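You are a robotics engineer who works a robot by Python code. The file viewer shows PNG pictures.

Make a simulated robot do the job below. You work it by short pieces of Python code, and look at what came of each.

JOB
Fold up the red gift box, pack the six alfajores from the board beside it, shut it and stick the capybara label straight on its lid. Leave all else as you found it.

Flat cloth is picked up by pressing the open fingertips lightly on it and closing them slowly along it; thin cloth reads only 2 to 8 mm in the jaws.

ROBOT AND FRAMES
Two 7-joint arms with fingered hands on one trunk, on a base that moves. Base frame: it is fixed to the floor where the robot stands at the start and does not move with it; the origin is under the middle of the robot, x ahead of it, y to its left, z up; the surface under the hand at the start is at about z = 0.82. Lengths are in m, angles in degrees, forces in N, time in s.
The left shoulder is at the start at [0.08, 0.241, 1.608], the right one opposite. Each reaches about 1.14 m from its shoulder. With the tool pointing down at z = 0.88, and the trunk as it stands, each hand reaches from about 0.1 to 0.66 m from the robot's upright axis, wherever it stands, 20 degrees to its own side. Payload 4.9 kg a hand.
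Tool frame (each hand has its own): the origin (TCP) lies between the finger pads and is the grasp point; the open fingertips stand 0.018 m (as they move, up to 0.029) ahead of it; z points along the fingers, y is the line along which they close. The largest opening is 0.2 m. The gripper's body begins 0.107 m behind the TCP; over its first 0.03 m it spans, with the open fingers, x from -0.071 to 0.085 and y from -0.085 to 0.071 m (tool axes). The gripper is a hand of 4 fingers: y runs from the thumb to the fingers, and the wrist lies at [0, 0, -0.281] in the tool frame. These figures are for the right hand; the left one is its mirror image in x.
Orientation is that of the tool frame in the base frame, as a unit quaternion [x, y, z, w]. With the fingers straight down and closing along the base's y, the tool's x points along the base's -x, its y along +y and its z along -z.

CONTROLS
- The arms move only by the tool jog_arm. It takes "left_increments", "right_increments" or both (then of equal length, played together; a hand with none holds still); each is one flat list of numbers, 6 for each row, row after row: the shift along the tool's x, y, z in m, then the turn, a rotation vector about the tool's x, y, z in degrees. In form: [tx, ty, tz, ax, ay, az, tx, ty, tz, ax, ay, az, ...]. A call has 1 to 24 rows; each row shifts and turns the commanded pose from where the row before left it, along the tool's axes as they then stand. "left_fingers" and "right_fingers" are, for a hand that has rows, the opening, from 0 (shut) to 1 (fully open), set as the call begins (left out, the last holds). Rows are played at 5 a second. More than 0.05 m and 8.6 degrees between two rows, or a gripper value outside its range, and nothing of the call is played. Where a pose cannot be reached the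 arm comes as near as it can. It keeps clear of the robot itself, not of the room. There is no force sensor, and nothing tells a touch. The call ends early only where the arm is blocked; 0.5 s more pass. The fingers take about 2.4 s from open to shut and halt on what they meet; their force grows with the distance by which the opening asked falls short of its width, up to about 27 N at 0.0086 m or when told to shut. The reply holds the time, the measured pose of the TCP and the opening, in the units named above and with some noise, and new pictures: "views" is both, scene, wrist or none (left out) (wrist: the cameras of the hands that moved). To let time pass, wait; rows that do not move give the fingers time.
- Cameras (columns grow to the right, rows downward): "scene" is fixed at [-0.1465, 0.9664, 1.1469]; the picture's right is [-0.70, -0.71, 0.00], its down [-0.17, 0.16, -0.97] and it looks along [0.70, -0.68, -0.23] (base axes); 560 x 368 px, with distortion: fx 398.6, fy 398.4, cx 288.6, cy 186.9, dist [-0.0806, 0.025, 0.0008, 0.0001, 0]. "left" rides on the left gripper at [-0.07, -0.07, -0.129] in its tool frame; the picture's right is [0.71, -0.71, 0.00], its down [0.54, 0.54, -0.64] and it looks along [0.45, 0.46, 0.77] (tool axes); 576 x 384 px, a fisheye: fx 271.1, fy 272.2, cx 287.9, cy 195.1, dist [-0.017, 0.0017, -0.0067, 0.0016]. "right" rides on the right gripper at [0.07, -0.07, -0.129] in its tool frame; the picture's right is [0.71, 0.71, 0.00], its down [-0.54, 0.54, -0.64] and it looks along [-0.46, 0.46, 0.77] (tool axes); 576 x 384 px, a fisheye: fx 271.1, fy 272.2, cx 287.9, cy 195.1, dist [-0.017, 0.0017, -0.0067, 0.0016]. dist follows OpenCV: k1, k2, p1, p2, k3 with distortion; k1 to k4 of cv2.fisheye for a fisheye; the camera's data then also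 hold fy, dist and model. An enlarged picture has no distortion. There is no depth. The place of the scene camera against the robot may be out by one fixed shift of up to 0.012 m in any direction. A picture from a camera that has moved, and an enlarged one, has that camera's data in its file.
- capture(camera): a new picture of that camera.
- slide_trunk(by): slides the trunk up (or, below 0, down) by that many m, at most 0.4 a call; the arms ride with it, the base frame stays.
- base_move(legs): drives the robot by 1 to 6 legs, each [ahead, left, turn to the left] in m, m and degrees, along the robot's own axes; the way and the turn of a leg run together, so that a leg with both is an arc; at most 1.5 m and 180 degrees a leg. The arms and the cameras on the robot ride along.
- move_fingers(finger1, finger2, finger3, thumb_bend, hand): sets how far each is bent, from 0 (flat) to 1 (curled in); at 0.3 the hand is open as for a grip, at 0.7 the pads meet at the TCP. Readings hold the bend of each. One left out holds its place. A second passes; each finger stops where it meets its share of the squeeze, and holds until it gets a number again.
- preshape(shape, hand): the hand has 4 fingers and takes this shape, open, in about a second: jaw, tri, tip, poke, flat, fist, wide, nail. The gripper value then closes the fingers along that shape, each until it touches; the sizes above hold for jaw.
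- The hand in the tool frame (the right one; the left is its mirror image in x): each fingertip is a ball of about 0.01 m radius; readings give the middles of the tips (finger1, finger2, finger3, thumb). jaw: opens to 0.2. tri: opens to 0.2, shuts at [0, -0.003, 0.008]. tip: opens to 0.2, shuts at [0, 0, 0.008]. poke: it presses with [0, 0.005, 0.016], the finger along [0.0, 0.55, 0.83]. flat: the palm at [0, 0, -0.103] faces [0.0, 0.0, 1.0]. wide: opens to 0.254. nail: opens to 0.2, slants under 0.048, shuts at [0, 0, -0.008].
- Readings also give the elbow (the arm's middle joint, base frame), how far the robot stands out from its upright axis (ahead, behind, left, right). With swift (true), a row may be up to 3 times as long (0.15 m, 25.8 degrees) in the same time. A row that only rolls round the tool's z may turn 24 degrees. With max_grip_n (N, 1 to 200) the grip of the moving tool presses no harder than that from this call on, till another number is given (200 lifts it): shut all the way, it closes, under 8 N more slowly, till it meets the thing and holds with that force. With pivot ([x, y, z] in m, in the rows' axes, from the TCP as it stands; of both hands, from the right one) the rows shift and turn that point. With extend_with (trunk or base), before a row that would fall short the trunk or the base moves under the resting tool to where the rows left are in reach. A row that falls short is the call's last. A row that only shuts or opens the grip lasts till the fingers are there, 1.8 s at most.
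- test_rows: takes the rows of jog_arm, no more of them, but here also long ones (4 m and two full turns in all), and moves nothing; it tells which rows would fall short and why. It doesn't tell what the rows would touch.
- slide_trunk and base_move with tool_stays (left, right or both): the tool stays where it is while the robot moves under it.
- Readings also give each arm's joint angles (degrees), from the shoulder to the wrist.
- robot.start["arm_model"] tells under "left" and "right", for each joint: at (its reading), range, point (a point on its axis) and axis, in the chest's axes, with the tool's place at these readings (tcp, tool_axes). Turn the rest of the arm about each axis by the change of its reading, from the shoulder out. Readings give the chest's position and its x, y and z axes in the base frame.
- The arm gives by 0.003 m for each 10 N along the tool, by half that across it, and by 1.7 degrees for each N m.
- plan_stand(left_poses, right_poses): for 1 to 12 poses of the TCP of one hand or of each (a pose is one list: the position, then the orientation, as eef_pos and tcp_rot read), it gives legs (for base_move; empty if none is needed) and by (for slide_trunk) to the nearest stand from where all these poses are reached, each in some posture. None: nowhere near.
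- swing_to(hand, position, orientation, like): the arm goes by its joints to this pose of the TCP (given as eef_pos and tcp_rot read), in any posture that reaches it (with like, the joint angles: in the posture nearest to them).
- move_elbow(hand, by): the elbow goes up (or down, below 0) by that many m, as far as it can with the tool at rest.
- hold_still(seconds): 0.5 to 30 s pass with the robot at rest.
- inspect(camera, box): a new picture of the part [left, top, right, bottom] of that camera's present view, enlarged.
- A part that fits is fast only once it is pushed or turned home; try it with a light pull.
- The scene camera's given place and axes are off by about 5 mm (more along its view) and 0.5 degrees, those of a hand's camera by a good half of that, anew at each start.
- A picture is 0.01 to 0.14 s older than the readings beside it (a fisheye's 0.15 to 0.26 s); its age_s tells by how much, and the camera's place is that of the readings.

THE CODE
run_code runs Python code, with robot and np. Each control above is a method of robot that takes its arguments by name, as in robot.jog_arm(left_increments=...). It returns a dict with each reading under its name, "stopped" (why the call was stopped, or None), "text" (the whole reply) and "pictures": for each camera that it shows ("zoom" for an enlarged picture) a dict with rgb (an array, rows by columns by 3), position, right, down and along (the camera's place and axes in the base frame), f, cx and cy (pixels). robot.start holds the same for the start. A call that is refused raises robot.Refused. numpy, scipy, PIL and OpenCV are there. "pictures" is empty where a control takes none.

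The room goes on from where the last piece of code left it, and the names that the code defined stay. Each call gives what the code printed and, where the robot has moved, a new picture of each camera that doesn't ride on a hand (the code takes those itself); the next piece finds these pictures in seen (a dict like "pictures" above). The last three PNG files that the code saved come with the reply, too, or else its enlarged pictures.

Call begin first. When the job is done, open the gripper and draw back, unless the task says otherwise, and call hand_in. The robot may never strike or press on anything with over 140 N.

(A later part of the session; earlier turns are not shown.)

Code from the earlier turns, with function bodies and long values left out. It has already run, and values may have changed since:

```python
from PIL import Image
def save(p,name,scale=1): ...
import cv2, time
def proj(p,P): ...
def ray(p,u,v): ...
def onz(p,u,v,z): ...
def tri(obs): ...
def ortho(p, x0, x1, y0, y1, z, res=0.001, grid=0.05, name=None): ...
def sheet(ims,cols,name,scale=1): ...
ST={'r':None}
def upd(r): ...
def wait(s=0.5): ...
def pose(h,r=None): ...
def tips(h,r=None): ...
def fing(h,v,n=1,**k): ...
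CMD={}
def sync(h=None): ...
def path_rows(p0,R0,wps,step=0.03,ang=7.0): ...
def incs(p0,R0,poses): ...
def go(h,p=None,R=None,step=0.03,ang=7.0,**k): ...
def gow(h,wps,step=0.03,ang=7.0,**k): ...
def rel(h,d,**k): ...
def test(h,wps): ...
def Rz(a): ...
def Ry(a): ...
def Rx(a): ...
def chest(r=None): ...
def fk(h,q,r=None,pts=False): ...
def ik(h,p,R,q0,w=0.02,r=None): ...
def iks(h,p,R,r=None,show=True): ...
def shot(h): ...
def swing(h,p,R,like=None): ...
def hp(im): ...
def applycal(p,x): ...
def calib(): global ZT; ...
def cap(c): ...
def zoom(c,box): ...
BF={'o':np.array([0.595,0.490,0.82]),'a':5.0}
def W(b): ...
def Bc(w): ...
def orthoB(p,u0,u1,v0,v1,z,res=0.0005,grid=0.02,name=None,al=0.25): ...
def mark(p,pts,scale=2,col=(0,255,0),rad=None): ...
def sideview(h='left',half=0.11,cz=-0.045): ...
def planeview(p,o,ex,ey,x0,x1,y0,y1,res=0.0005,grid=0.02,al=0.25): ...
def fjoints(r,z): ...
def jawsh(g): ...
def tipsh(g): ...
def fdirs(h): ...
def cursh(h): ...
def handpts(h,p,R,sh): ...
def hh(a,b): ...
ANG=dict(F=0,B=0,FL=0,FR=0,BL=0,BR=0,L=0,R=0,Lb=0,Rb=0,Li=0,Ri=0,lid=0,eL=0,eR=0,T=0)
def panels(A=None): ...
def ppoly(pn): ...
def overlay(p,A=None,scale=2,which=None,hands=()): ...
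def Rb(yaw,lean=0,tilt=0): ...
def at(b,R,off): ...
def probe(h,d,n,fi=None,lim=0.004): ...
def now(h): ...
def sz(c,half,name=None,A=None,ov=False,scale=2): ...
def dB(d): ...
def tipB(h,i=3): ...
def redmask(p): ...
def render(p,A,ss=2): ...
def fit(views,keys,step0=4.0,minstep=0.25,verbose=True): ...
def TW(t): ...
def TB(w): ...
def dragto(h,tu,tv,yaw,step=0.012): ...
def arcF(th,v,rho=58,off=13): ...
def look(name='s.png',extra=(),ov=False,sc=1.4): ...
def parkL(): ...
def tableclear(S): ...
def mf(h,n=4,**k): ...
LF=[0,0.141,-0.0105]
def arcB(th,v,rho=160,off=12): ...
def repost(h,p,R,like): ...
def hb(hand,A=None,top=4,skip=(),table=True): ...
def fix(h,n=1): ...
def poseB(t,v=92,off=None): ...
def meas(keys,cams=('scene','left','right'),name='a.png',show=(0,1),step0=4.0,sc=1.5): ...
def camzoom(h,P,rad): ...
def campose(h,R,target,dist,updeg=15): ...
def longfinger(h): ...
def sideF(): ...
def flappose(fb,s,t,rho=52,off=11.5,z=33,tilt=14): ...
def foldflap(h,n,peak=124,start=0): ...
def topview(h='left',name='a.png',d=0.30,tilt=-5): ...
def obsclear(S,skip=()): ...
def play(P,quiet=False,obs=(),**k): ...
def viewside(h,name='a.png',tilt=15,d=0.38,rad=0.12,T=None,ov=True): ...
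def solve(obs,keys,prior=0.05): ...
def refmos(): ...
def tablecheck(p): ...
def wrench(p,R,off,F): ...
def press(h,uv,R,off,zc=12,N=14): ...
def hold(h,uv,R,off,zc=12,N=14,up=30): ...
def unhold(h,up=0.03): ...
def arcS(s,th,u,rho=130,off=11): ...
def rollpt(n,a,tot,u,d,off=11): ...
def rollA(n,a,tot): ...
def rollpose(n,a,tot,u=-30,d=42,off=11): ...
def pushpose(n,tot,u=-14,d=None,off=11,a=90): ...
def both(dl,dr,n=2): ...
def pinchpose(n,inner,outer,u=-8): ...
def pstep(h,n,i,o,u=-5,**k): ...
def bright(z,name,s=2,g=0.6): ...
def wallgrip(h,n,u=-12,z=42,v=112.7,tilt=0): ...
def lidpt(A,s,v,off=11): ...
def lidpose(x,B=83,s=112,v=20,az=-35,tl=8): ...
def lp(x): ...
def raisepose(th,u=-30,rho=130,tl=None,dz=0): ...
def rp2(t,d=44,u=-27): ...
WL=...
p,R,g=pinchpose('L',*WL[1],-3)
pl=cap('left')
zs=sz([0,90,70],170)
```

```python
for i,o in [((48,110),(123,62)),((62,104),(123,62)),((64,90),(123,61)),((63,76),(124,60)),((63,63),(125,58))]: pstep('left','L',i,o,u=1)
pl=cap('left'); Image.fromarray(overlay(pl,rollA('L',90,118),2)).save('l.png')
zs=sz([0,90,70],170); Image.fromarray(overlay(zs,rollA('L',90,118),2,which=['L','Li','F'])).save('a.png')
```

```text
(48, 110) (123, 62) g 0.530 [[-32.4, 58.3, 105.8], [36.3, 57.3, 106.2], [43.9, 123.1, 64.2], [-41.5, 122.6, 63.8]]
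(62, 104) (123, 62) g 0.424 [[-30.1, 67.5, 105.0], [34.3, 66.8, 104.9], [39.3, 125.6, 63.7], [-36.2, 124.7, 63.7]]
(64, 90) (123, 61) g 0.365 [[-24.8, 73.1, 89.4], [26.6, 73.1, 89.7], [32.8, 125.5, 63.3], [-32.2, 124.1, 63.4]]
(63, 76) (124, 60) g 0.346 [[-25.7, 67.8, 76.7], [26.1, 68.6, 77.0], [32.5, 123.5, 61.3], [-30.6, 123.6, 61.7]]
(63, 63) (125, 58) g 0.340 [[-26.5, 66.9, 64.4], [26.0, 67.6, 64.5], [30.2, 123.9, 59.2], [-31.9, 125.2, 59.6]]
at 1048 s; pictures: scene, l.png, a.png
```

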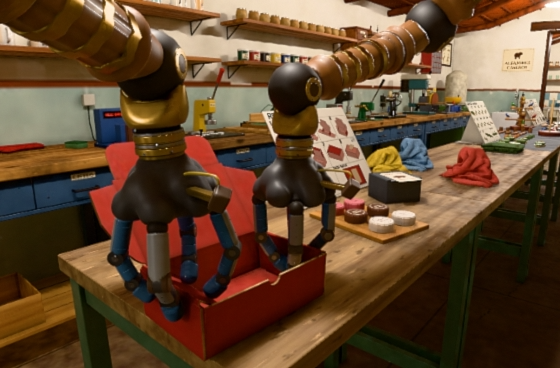

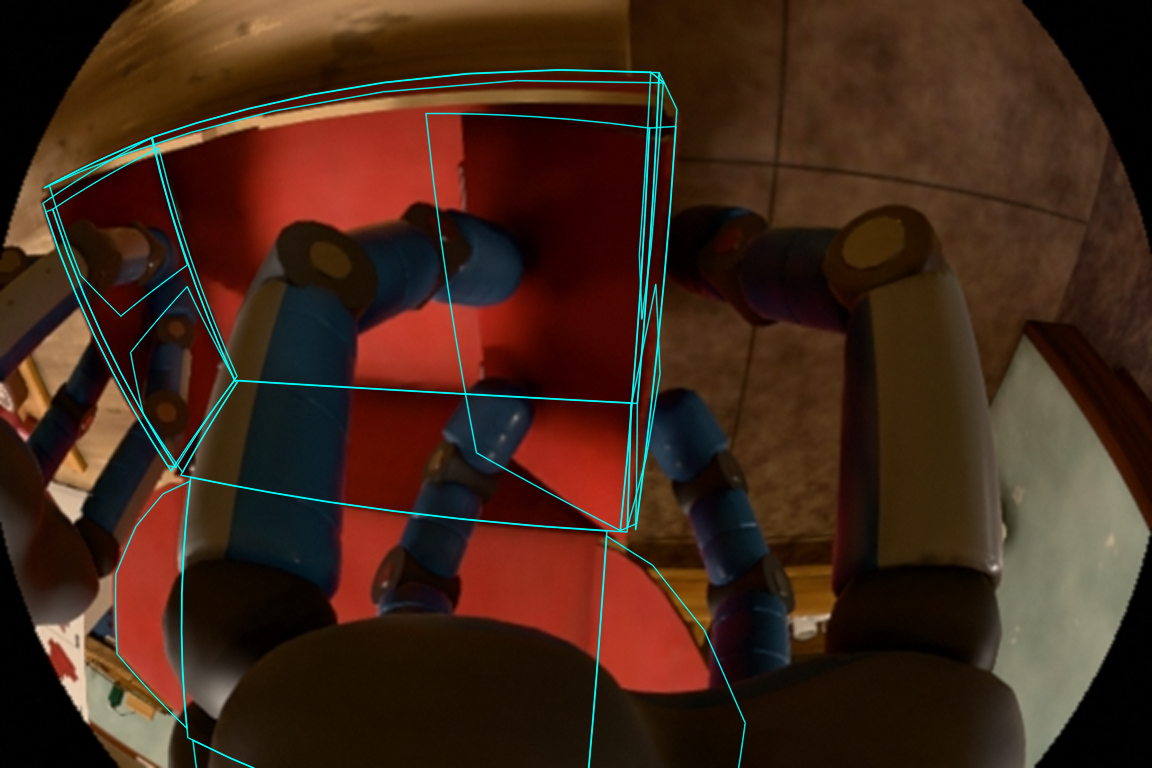

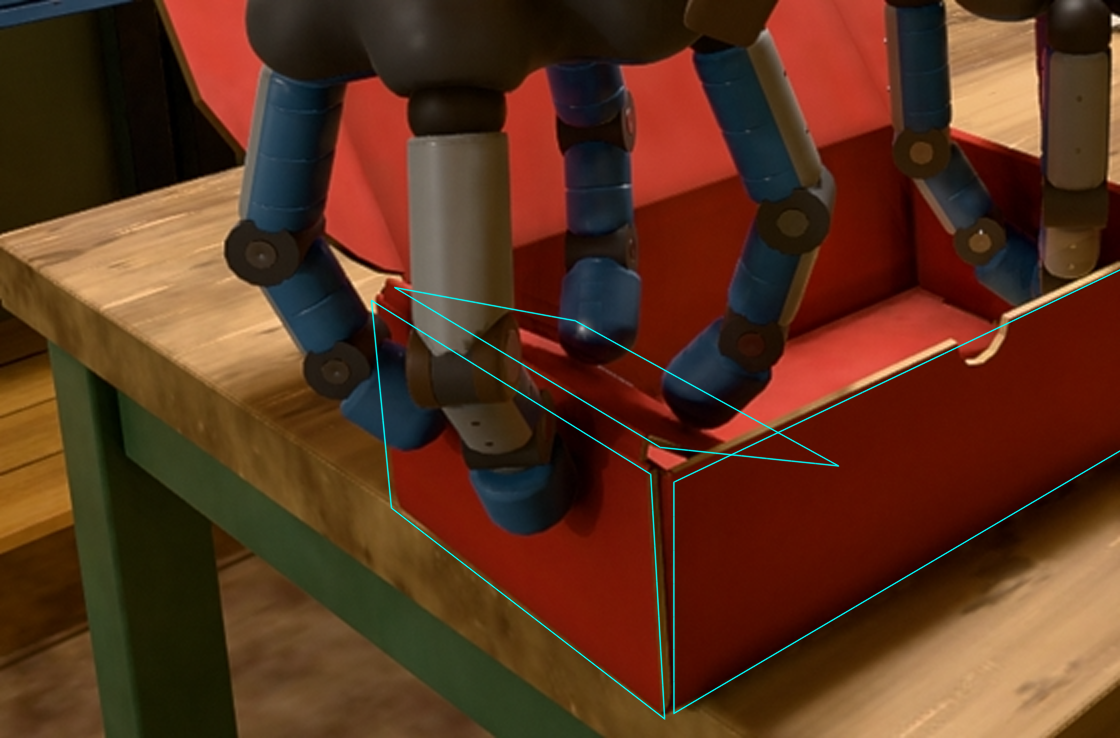

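```python
for i,o in [((63,52),(126,54)),((66,42),(127,48)),((71,33),(127,42)),((78,26),(126,35))]: pstep('left','L',i,o,u=1)
pl=cap('left'); Image.fromarray(overlay(pl,rollA('L',90,162),2,which=['Li'])).save('l.png')
pr=cap('right'); Image.fromarray(overlay(pr,rollA('L',90,162),2,which=['Li'])).save('r.png')
```

```text
(63, 52) (126, 54) g 0.346 [[-25.4, 68.0, 53.3], [27.6, 68.8, 54.2], [33.5, 125.2, 55.3], [-29.1, 125.1, 54.9]]
(66, 42) (127, 48) g 0.333 [[-25.2, 70.6, 44.2], [24.5, 70.6, 45.6], [30.2, 125.8, 50.5], [-27.8, 123.9, 50.2]]
(71, 33) (127, 42) g 0.301 [[-22.9, 75.2, 37.6], [25.1, 74.1, 37.5], [28.5, 125.9, 45.5], [-26.8, 126.1, 44.3]]
(78, 26) (126, 35) g 0.245 [[-14.5, 88.5, 33.2], [13.8, 87.1, 33.2], [19.9, 124.4, 38.0], [-22.3, 124.3, 38.0]]
at 1054 s; pictures: scene, l.png, r.png
```

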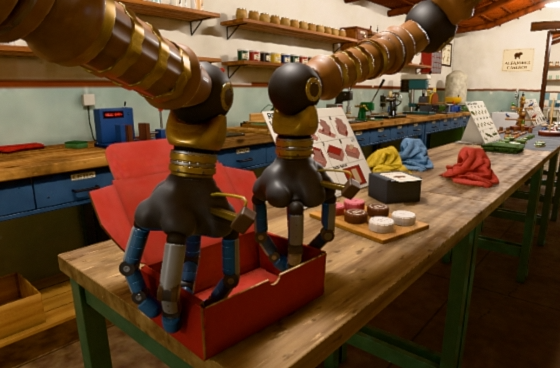

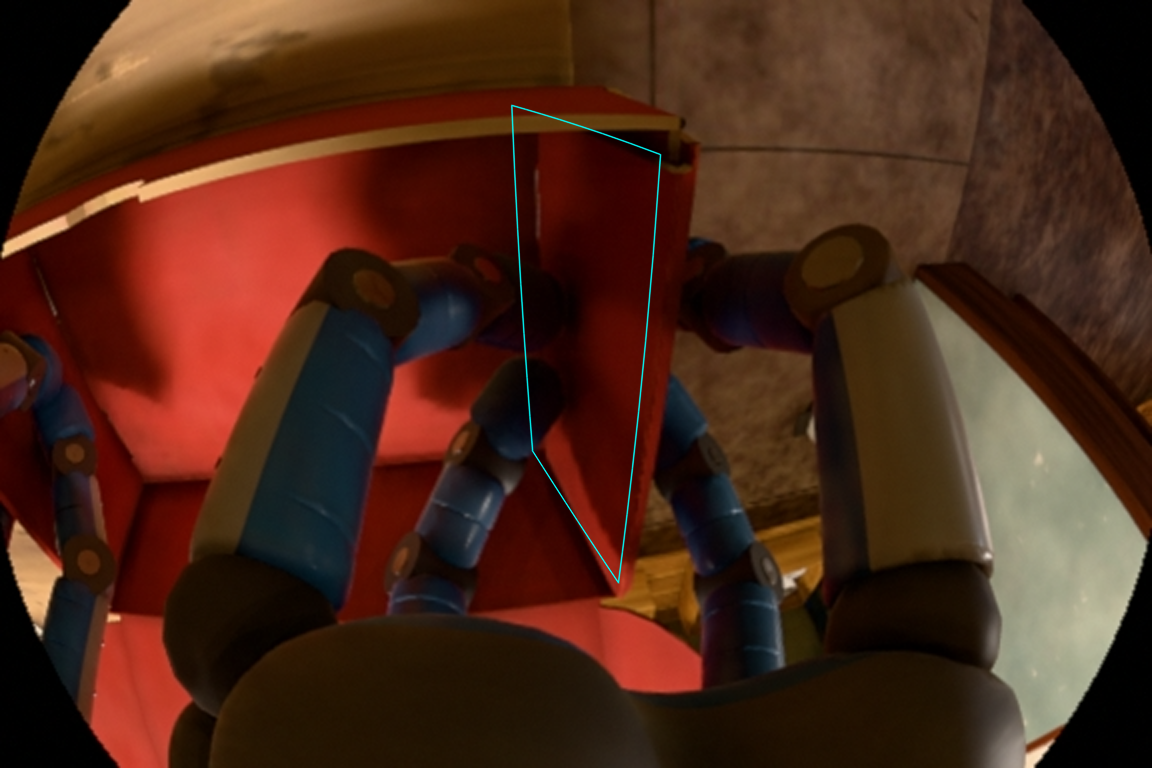

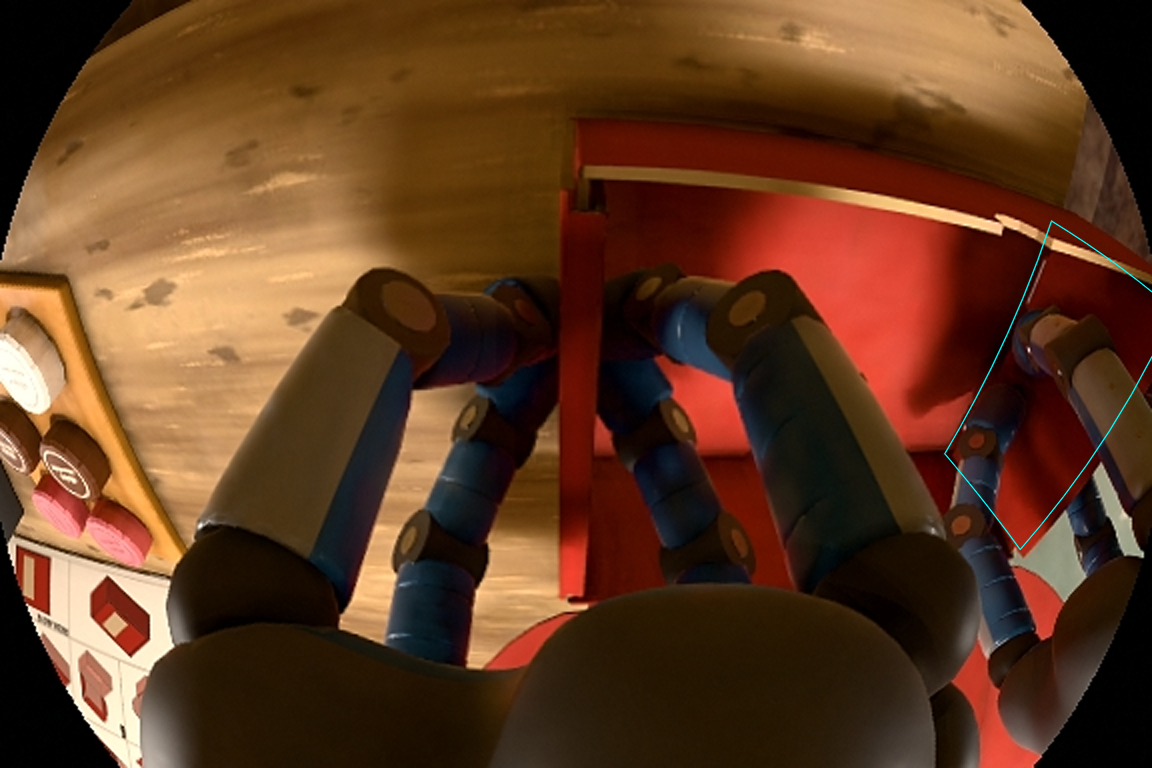

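```python
p,R,g=pinchpose('L',(93,22),(128,28),1)
go('left',p,R,step=0.002,ang=1.5,allow='all',touch=True,left_fingers=0.12)
wait(.8); print(np.round(Bc(tips('left'))*1000,1).tolist(),ST['r']['left_finger_gap'])
fing('left',0.0,2); wait(.5); print(np.round(Bc(tips('left'))*1000,1).tolist(),ST['r']['left_finger_gap'])
bright(zoom('left',[200,25,400,305]),'z.png')
```

```text
left at [0.3008 0.7433 0.8576] err mm [ 0.6 -3.3  4.7] deg 0.4
[[-6.2, 96.4, 35.8], [9.7, 96.9, 35.7], [13.9, 121.4, 38.3], [-14.1, 122.2, 37.0]] 0.0406
[[-6.1, 96.4, 35.9], [9.8, 96.9, 35.8], [14.1, 121.4, 38.4], [-14.0, 122.2, 37.1]] 0.0406
at 1058 s; pictures: scene, z.png
```

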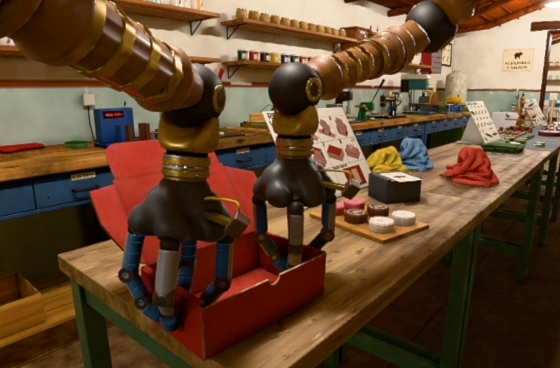

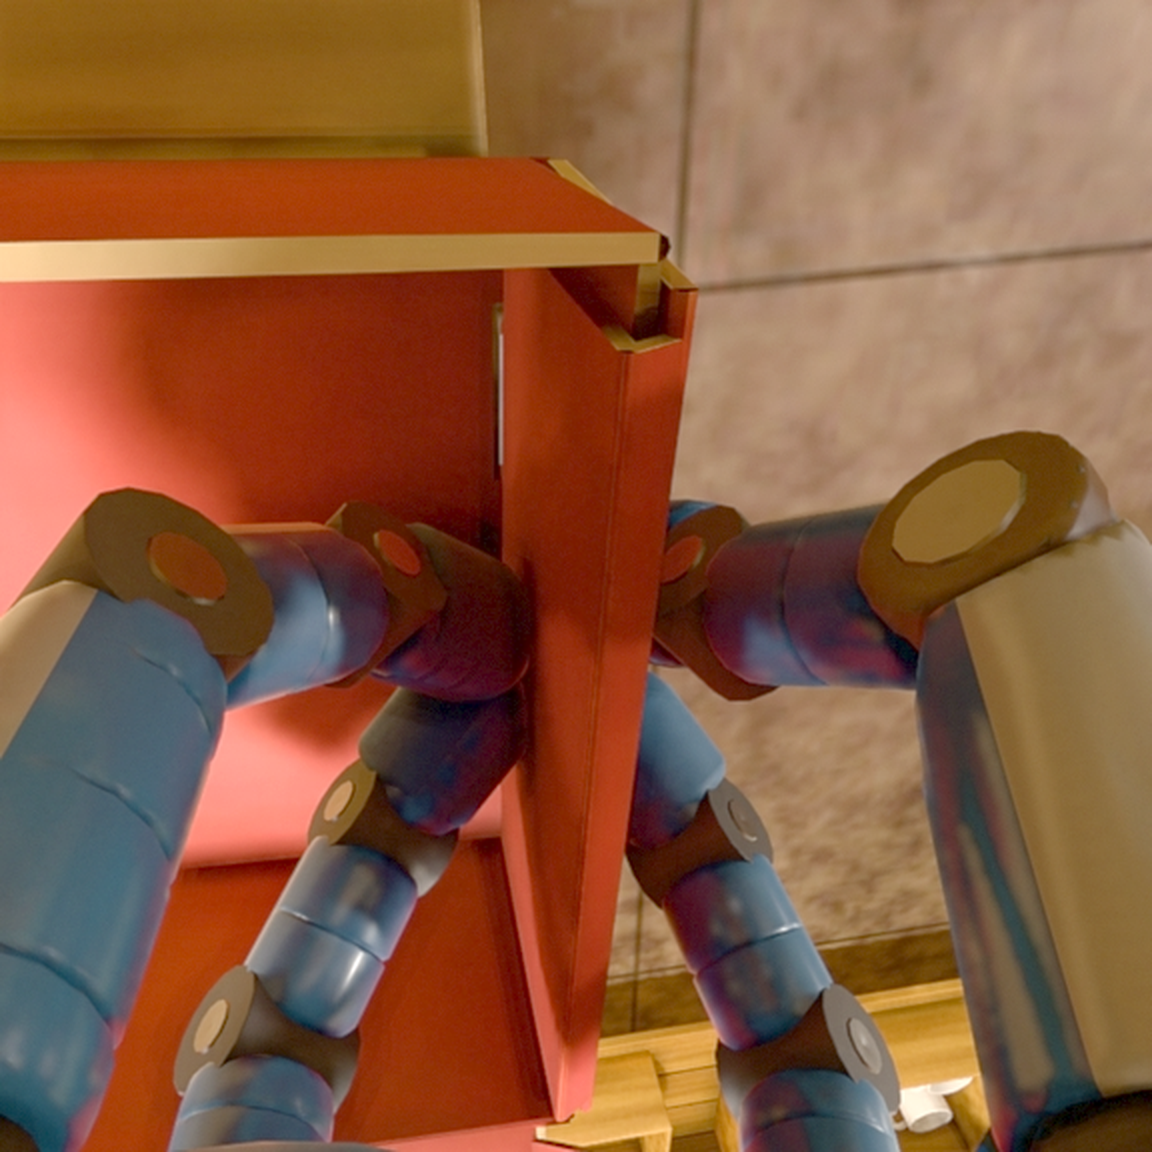

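```python
p,R,g=pinchpose('L',(85,36),(135,42),1)
go('left',p,R,step=0.003,ang=1.5,allow='all',touch=True,left_fingers=0.33); wait(1.5)
print(np.round(Bc(tips('left'))*1000,1).tolist())
bright(zoom('left',[200,25,400,305]),'z.png')
```

```text
left at [0.3003 0.7469 0.8677] err mm [0.1 0.4 0.8] deg 0.2
[[-28.6, 80.8, 36.3], [31.6, 80.2, 35.9], [31.2, 140.2, 43.4], [-28.6, 139.6, 42.9]]
at 1061 s; pictures: scene, z.png
```

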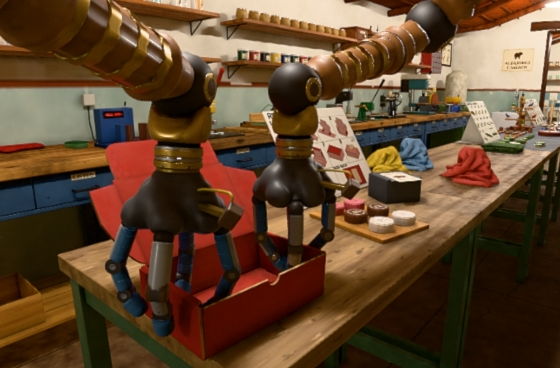

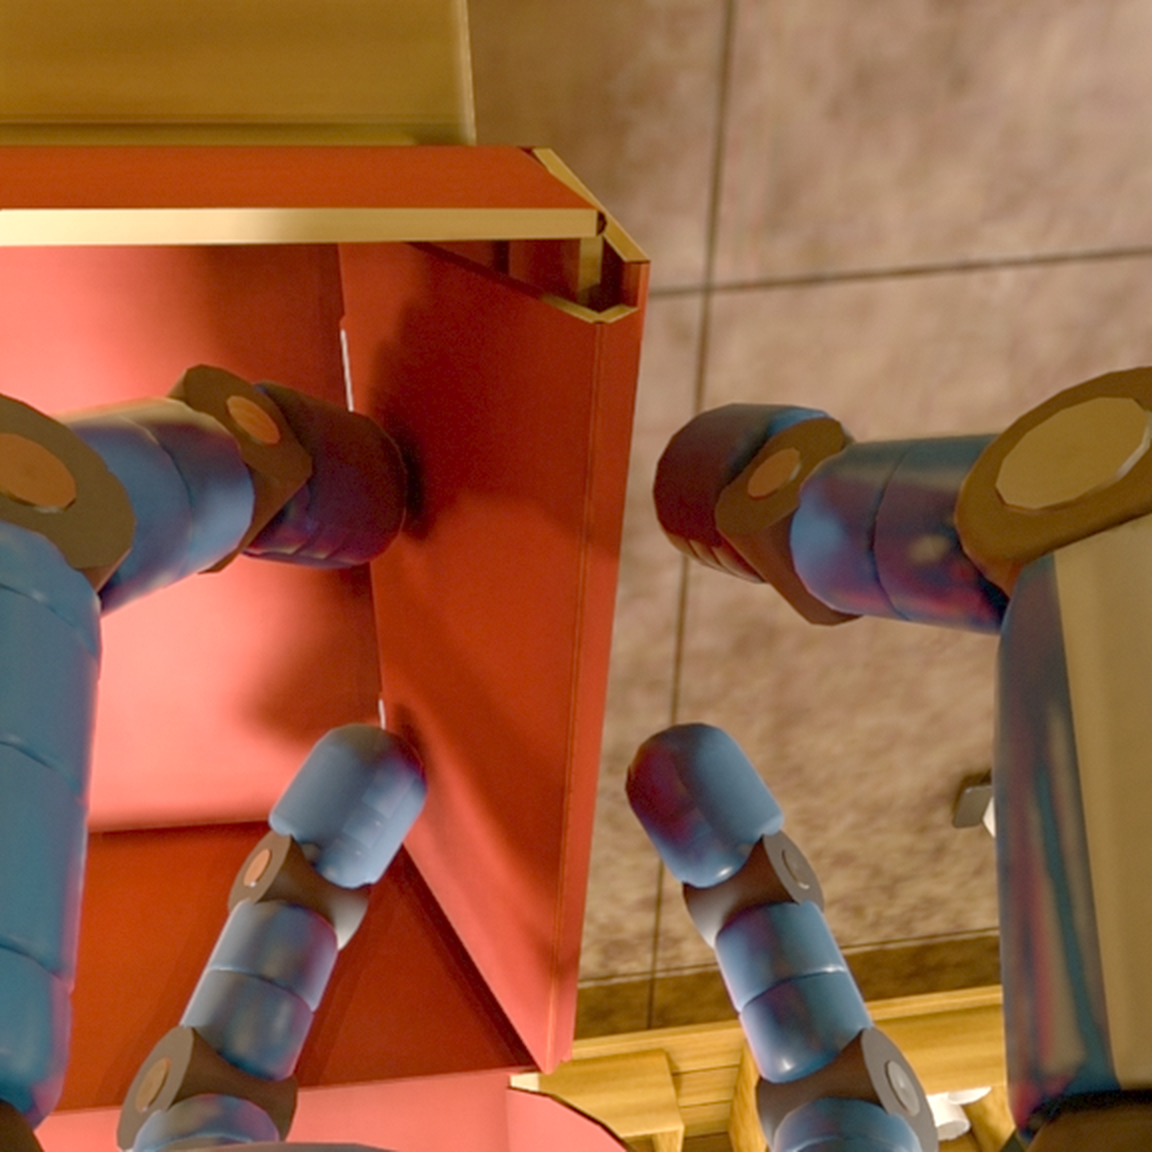

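```python
pstep('left','L',(78,30),(130,34),u=1)
p,R,g=pinchpose('L',(88,26),(130,28),1)
go('left',p,R,step=0.002,ang=1.5,allow='all',touch=True,left_fingers=0.0); fing('left',0.0,2); wait(.5)
print(np.round(Bc(tips('left'))*1000,1).tolist(),ST['r']['left_finger_gap'])
def endzoom(h='left',s=1):
    P=W([-0.071,0.112*s,0.073]); z1=camzoom(h,P,0.014); z2=camzoom(h,W([-0.04,0.109*s,0.003]),0.025)
    f=lambda z:np.clip((z['rgb']/255.)**0.6*255*1.15,0,255).astype(np.uint8)
    return np.vstack([cv2.resize(f(z1),(400,400)),cv2.resize(f(z2),(400,400))])
E=[endzoom()]
R0=CMD['left'][1]; tp=W(np.array([1,112,36])/1000)
for dz,tl in [(-4,6),(-8,12)]:
    Rn=Rz(BF['a'])*Rx(tl)*Rz(-BF['a'])*R0; pn=tp+(Rn*R0.inv()).apply(p-tp)+[0,0,dz/1000]
    go('left',pn,Rn,step=0.002,ang=1.5,allow='all',touch=True); wait(.5)
    print(np.round(Bc(tips('left'))*1000,1).tolist(),hh(now('left'),now('right'))); E.append(endzoom())
Image.fromarray(np.hstack(E)).save('z.png')
```

```text
(78, 30) (130, 34) g 0.269 [[-23.7, 79.5, 34.1], [25.6, 78.0, 33.6], [24.1, 125.9, 38.3], [-23.8, 126.9, 37.8]]
left at [0.2994 0.7472 0.8554] err mm [-0.8  1.2  0.4] deg 0.3
[[-7.8, 99.6, 35.0], [12.4, 98.3, 35.0], [12.0, 122.0, 35.5], [-11.2, 123.1, 33.0]] 0.0359
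left at [0.3001 0.7473 0.8561] err mm [-0.1  1.1  5.5] deg 0.6
[[-7.8, 98.6, 33.6], [9.6, 98.0, 33.7], [10.2, 122.0, 35.5], [-11.6, 122.4, 34.0]] (61, 'palm', 'palm')
left at [0.3001 0.7467 0.855 ] err mm [-0.1  0.4  8.7] deg 0.8
[[-6.6, 98.3, 31.1], [7.3, 96.7, 32.0], [8.2, 123.0, 35.8], [-11.5, 122.3, 34.4]] (46, 'wrist', 'wrist')
at 1068 s; pictures: scene, z.png
```

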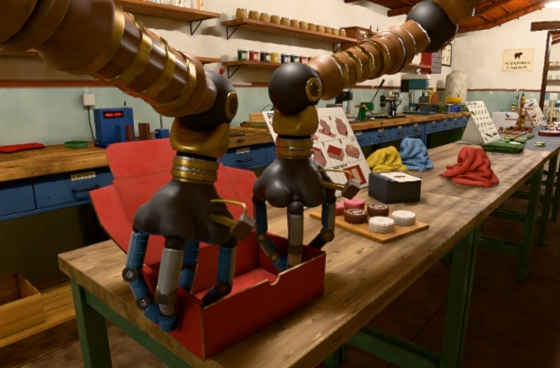

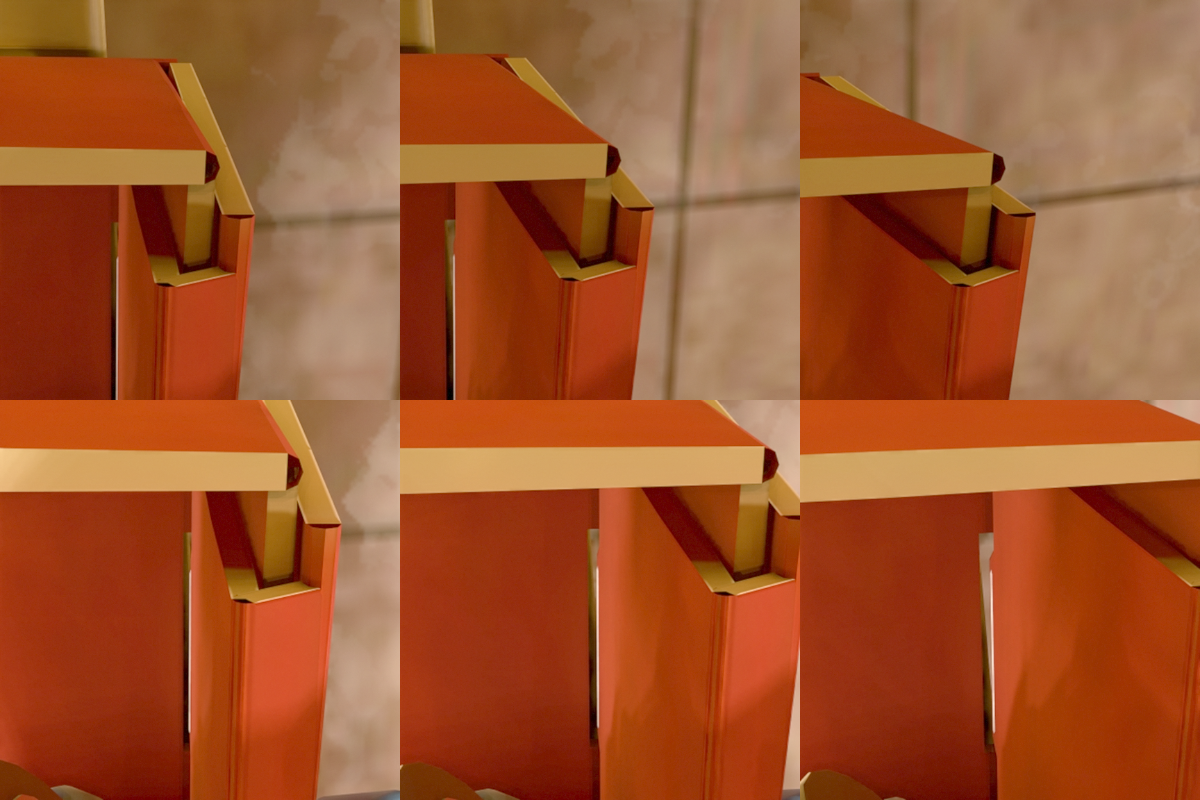

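```python
f=lambda z:np.clip((z['rgb']/255.)**0.6*255*1.15,0,255).astype(np.uint8)
z1=sz([-71,112,70],22); z2=sz([-71,-112,70],30); z3=sz([71,112,70],26); z4=sz([71,-112,70],30)
Image.fromarray(np.vstack([np.hstack([cv2.resize(f(z),(600,396)) for z in (z1,z2)]),np.hstack([cv2.resize(f(z),(600,396)) for z in (z3,z4)])])).save('a.png')
z5=camzoom('left',W([-0.04,0.108,0.003]),0.022); z6=camzoom('right',W([-0.04,-0.108,0.003]),0.022); z7=camzoom('left',W([-0.04,-0.108,0.003]),0.03); z8=camzoom('right',W([-0.04,0.108,0.003]),0.03)
Image.fromarray(np.vstack([np.hstack([cv2.resize(f(z),(576,576)) for z in (z5,z6)]),np.hstack([cv2.resize(f(z),(576,576)) for z in (z8,z7)])])).save('b.png')
```

```text
at 1068 s; pictures: a.png, b.png
```

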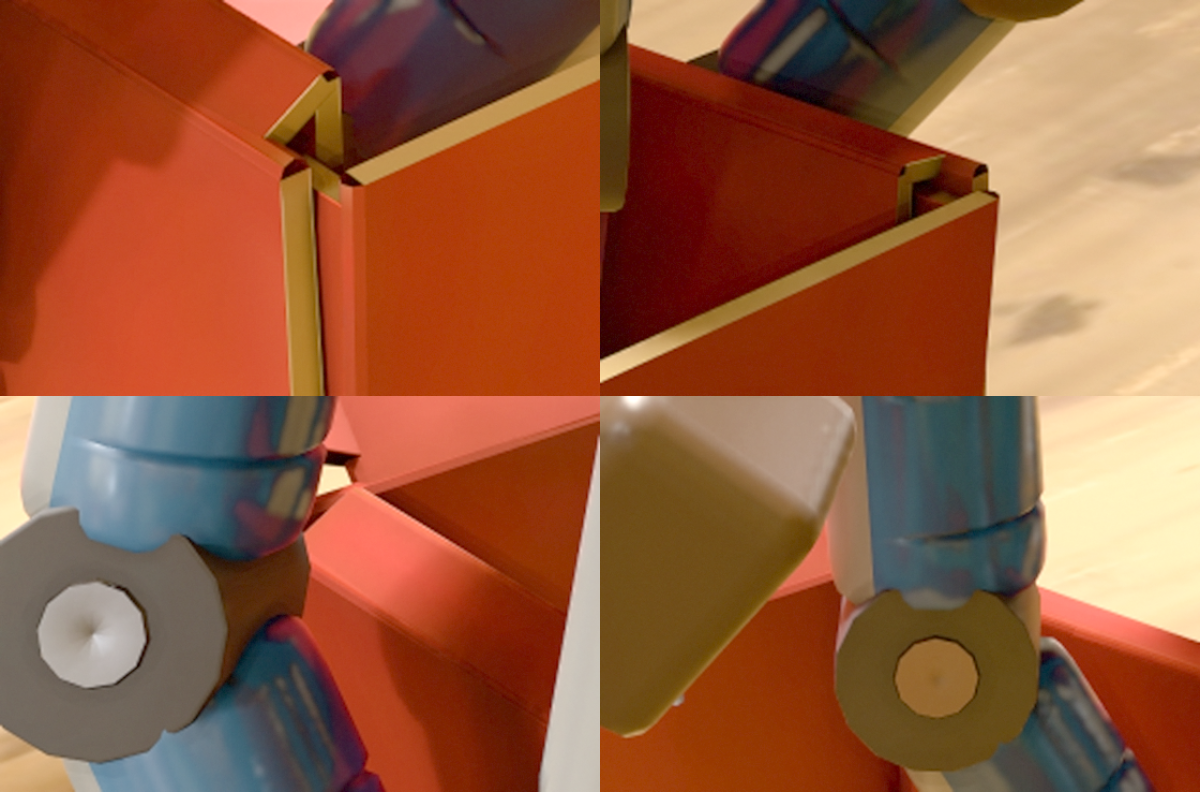

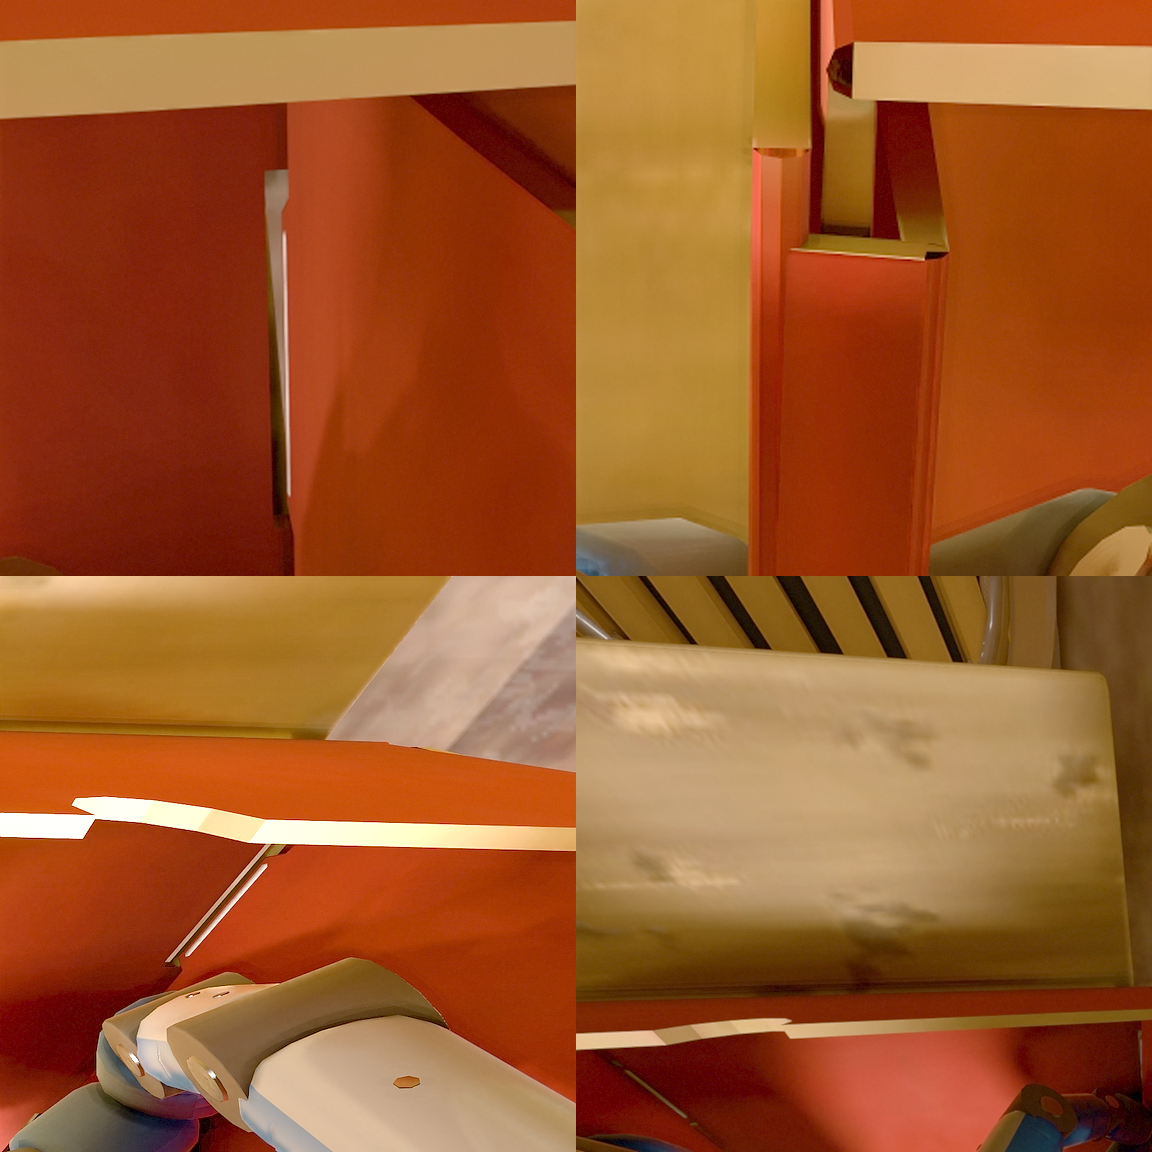

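```python
go('left',p+[0,0,-0.001],R0,step=0.002,ang=1.5,allow='all',touch=True)
go('right',CMD['right'][0]+[0,0,0.003],None,allow='all',chk=False)
d=dB([0,-110,0]); print(d)
n=22
P={h:[(CMD[h][0]+d*(k+1)/n,CMD[h][1]) for k in range(n)] for h in ('left','right')}
play(P,allow='all',touch=True)
BF['o']=BF['o']+d; ANG.update(L=90,Lb=65,Li=115)
print(np.round(Bc(tips('left'))*1000,1).tolist()); print(np.round(Bc(tips('right'))*1000,1).tolist())
zs=sz([0,0,70],220,'s.png',ov=True)
```

```text
left at [0.3011 0.7474 0.8556] err mm [0.9 1.4 1.6] deg 0.2
right at [0.2975 0.5225 0.8617] err mm [-0.1 -0.7 -0.3] deg 0.4
[ 0.0054 -0.1099  0.    ]
left at [0.3058 0.6375 0.8558] err mm [0.2 1.3 1.8] deg 0.4
right at [0.3005 0.4125 0.8621] err mm [-2.4 -0.9  0.1] deg 0.4
[[-6.5, 98.4, 34.6], [8.3, 97.3, 36.1], [8.3, 121.6, 35.8], [-10.0, 121.7, 33.1]]
[[-23.6, -103.9, 36.7], [-8.2, -104.8, 36.9], [-10.5, -124.3, 36.7], [-23.8, -123.4, 35.0]]
at 1076 s; pictures: scene, s.png
```

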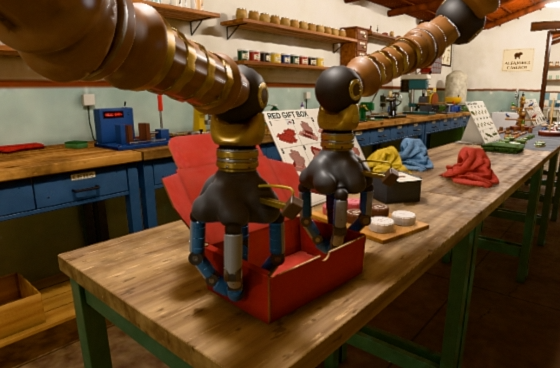

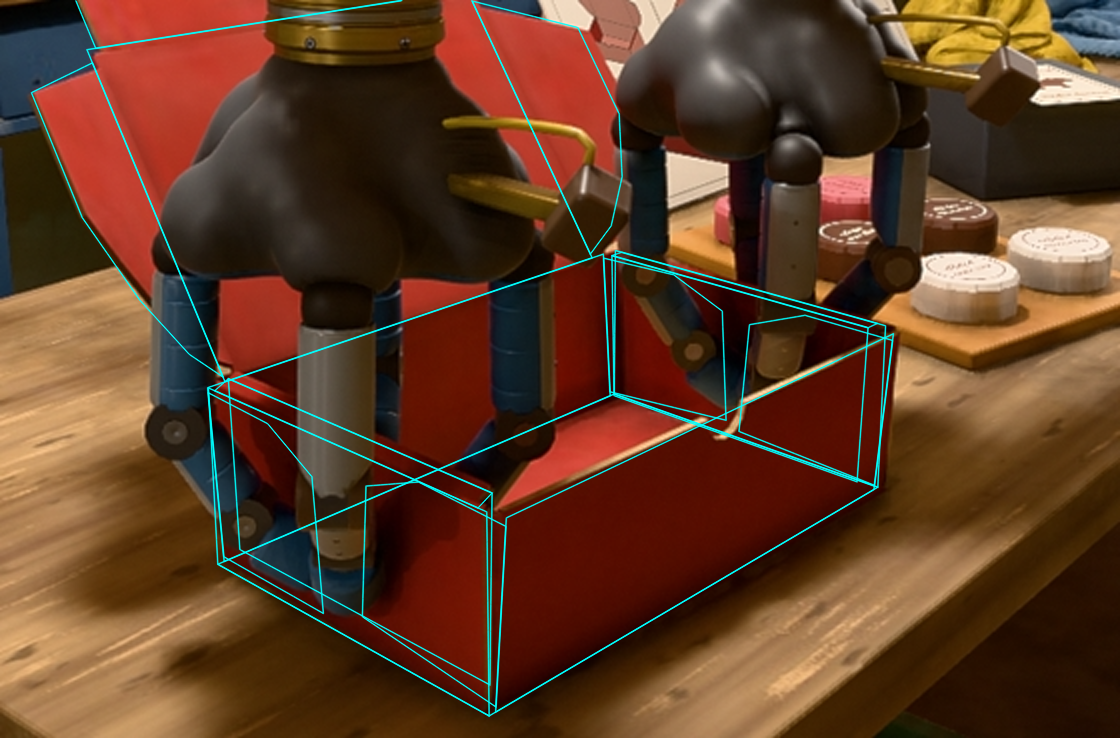

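```python
fing('right',0.25,4); wait(.5)
rel('right',[0,0,0.075],step=0.02,allow='all'); rel('right',dB([-50,0,60]))
tp=W(np.array([0,110,35])/1000)
def ltilt(tl):
    Rn=Rz(BF['a'])*Rx(tl)*Rz(-BF['a'])*R0; return tp+(Rn*R0.inv()).apply(pL-tp),Rn
pL=CMD['left'][0].copy()
res=[]
for ltl in (0,-12):
    HL=handpts('left',*ltilt(ltl),cursh('left'))
    for u in (-62,-50,0):
        for az in range(0,121,15):
            for tl in (-25,-15,0,15):
                R=Rb(az,az,tl); p=at([u,109,89],R,LF); H=handpts('right',p,R,'long')
                c=hh(H,HL); m=[i for i,l in enumerate(H[1]) if l not in('f2t','f2d')]; b=hb((H[0][m],[H[1][i] for i in m]),None,1)[0]
                res.append((min(c[0],b[0]+5),ltl,u,az,tl,c,b))
for tl in (-25,-15,0,15):
    for r in sorted([r for r in res if r[4]==tl],reverse=True)[:4]: print(r)
```

```text
right at [0.3021 0.413  0.9376] err mm [-0.8 -0.4  0.6] deg 0.4
right at [0.2535 0.4131 0.9972] err mm [0.5 2.2 0.2] deg 0.5
(3, -12, -62, 45, -25, (3, 'f2m', 'palm'), (36, 'Lb', 'f2m'))
(3, -12, -62, 30, -25, (3, 'f2m', 'palm'), (36, 'Lb', 'f2m'))
(2, -12, -62, 15, -25, (2, 'f2m', 'palm'), (36, 'Lb', 'f2m'))
(1, -12, -62, 60, -25, (1, 'f2p', 'palm'), (36, 'Lb', 'f2m'))
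(12, -12, -62, 45, -15, (12, 'f2d', 'f1p'), (35, 'Lb', 'f2m'))
(10, -12, -62, 60, -15, (10, 'f2m', 'f1p'), (35, 'Lb', 'f2m'))
(8, -12, -62, 30, -15, (8, 'f2p', 'cam'), (35, 'Lb', 'f2m'))
(5, -12, -50, 30, -15, (5, 'f2m', 'palm'), (35, 'Lb', 'f2m'))
(14, -12, -62, 30, 0, (14, 'f2d', 'f1p'), (33, 'Lb', 'f2m'))
(12, 0, -62, 60, 0, (12, 'f2m', 'palm'), (20, 'F', 'f3d'))
(12, -12, -62, 45, 0, (12, 'f2d', 'f1p'), (33, 'Lb', 'f2m'))
(11, -12, -62, 60, 0, (11, 'f2d', 'f1p'), (20, 'F', 'f3d'))
(19, 0, -62, 45, 15, (19, 'f2p', 'cam'), (19, 'F', 'f3m'))
(16, -12, -62, 15, 15, (16, 'f2d', 'f1p'), (29, 'Lb', 'f2m'))
(15, -12, -62, 30, 15, (15, 'f2d', 'f1p'), (30, 'F', 'f2m'))
(14, 0, -50, 45, 15, (15, 'f2t', 'f4p'), (9, 'F', 'f3m'))
at 1082 s; pictures: scene
```

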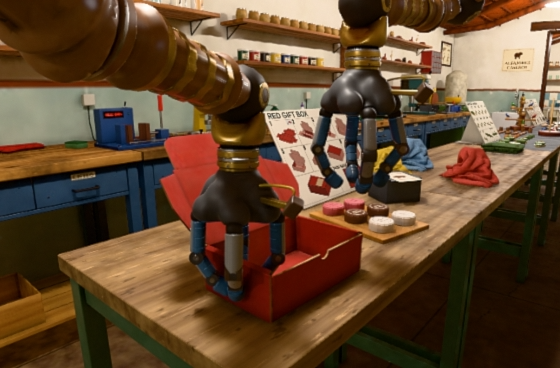

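```python
go('left',*ltilt(-12),step=0.002,ang=1.5,allow='all',touch=True)
longfinger('right'); sync('right')
RP=Rb(45,45,-10)
wps=[(at([-85,50,170],RP,LF),RP),(at([-72,92,112],RP,LF),RP),(at([-62,108,104],RP,LF),RP)]
print(test('right',wps))
for p,R in path_rows(*CMD['right'],wps,0.02,8): print(hh(handpts('right',p,R,'long'),now('left')),end=' ')
```

```text
left at [0.3049 0.6364 0.8552] err mm [-0.7  0.4  0.9] deg 0.3
right 4 [0.75, 0.25, 0.75, 0.82] [[0.0335, 0.0002, -0.0384], [0.0001, 0.119, -0.002], [-0.0341, -0.0002, -0.0374], [0.0, 0.0004, 0.0074]]
right 3 [0.75, 0.1, 0.75, 1.0] [[0.0335, 0.0002, -0.0384], [0.0007, 0.1389, -0.0095], [-0.0341, -0.0002, -0.0374], [0.0002, 0.0351, -0.0486]]
every row is in reach
right fingertips at the last pose, as now bent (base frame): [[0.126, 0.553, 0.974], [0.24, 0.628, 0.923], [0.176, 0.508, 0.975], [0.176, 0.557, 0.979]]
(53, 'f2t', 'palm') (42, 'f2t', 'palm') (34, 'f2t', 'palm') (31, 'f2t', 'palm') (30, 'f2t', 'palm') (29, 'f2d', 'palm') (34, 'f2d', 'palm') (24, 'f2d', 'palm') (17, 'f2d', 'f1p') (12, 'f2d', 'f1p') (10, 'f2d', 'f1p') (8, 'f2d', 'f1p') (8, 'f2m', 'palm')
at 1096 s; pictures: scene
```

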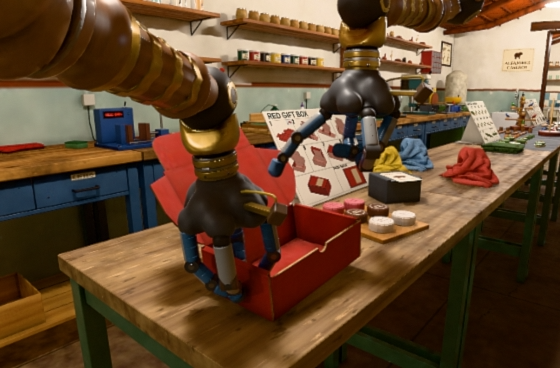

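```python
pp,RR=ltilt(1); go('left',pp+[0,0,-0.001],RR,step=0.002,ang=1.5,allow='all',touch=True); wait(.5)
RP=Rb(55,55,4)
wps=[(at([-95,40,150],RP,LF),RP),(at([-76,88,108],RP,LF),RP),(at([-63,107,102],RP,LF),RP)]
print(test('right',wps))
for p,R in path_rows(*CMD['right'],wps,0.02,8): print(hh(handpts('right',p,R,'long'),now('left')),end=' ')
print(hh(handpts('right',at([-63,108,84],RP,LF),RP,'long'),now('left')),hb(handpts('right',at([-63,108,84],RP,LF),RP,'long')))
zs=sz([0,0,70],220,'s.png',ov=True)
```

```text
left at [0.3061 0.6372 0.8542] err mm [0.5 1.  1.2] deg 0.2
every row is in reach
right fingertips at the last pose, as now bent (base frame): [[0.136, 0.526, 0.939], [0.24, 0.627, 0.921], [0.193, 0.49, 0.939], [0.183, 0.537, 0.952]]
(27, 'f2t', 'palm') (17, 'f2t', 'palm') (13, 'f2t', 'palm') (14, 'f2t', 'palm') (14, 'f2t', 'palm') (22, 'f2t', 'palm') (32, 'f2d', 'cam') (25, 'f2d', 'cam') (20, 'f2d', 'cam') (17, 'f2m', 'cam') (15, 'f2m', 'cam') (11, 'f2m', 'cam') (7, 'f2m', 'palm') (16, 'f2p', 'cam') [(-5, 'Lb', 'f2t'), (-5, 'Li', 'f2t'), (0, 'L', 'f2t'), (2, 'FL', 'f2t')]
at 1098 s; pictures: scene, s.png
```

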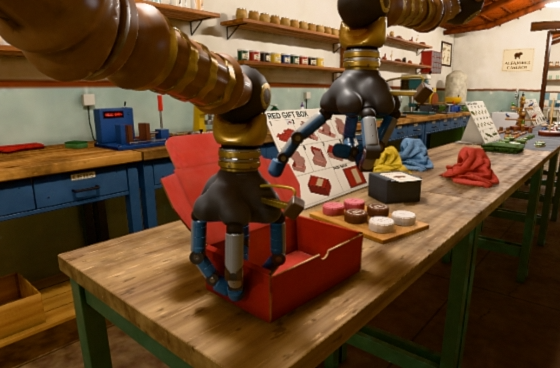

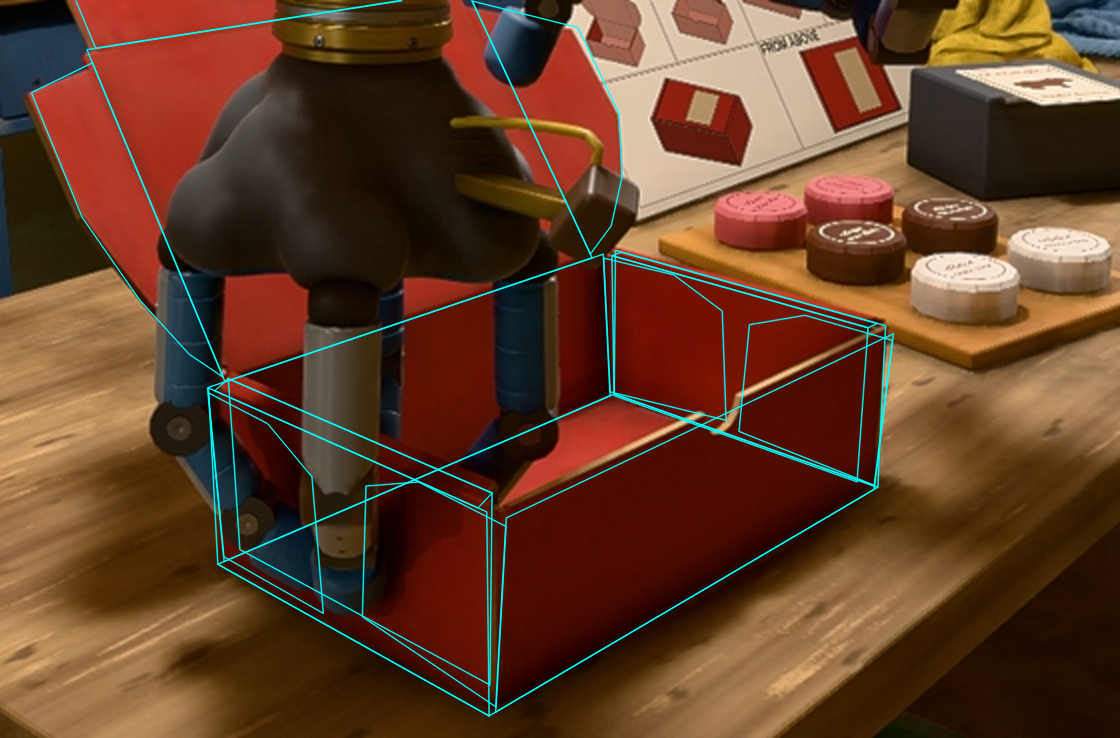

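```python
rel('right',dB([-45,-25,0]),quiet=True)
wps=[(at([-110,25,135],RP,LF),RP),(at([-80,82,102],RP,LF),RP),(at([-63,107,97],RP,LF),RP)]
print(min(hh(handpts('right',p,R,'long'),now('left')) for p,R in path_rows(*CMD['right'],wps,0.01,4)))
gow('right',wps[:2]); gow('right',wps[2:],step=0.01); fix('right')
print(np.round(Bc(tips('right')[1])*1000,1))
z=camzoom('left',W([-0.06,0.108,0.08]),0.04); bright(z,'z.png',1.5); 
z1=sz([-65,110,80],40); bright(z1,'a.png',2)
```

```text
(8, 'f2p', 'cam')
right at [0.1495 0.4842 0.902 ] err mm [-1.9 -3.   0.3] deg 0.2
right at [0.1663 0.5121 0.8963] err mm [-0.9 -0.9 -0.4] deg 0.2
right fixed [-0.8  0.9  1.1] deg 0.3
[-65.7 106.7  97.7]
at 1104 s; pictures: scene, z.png, a.png
```

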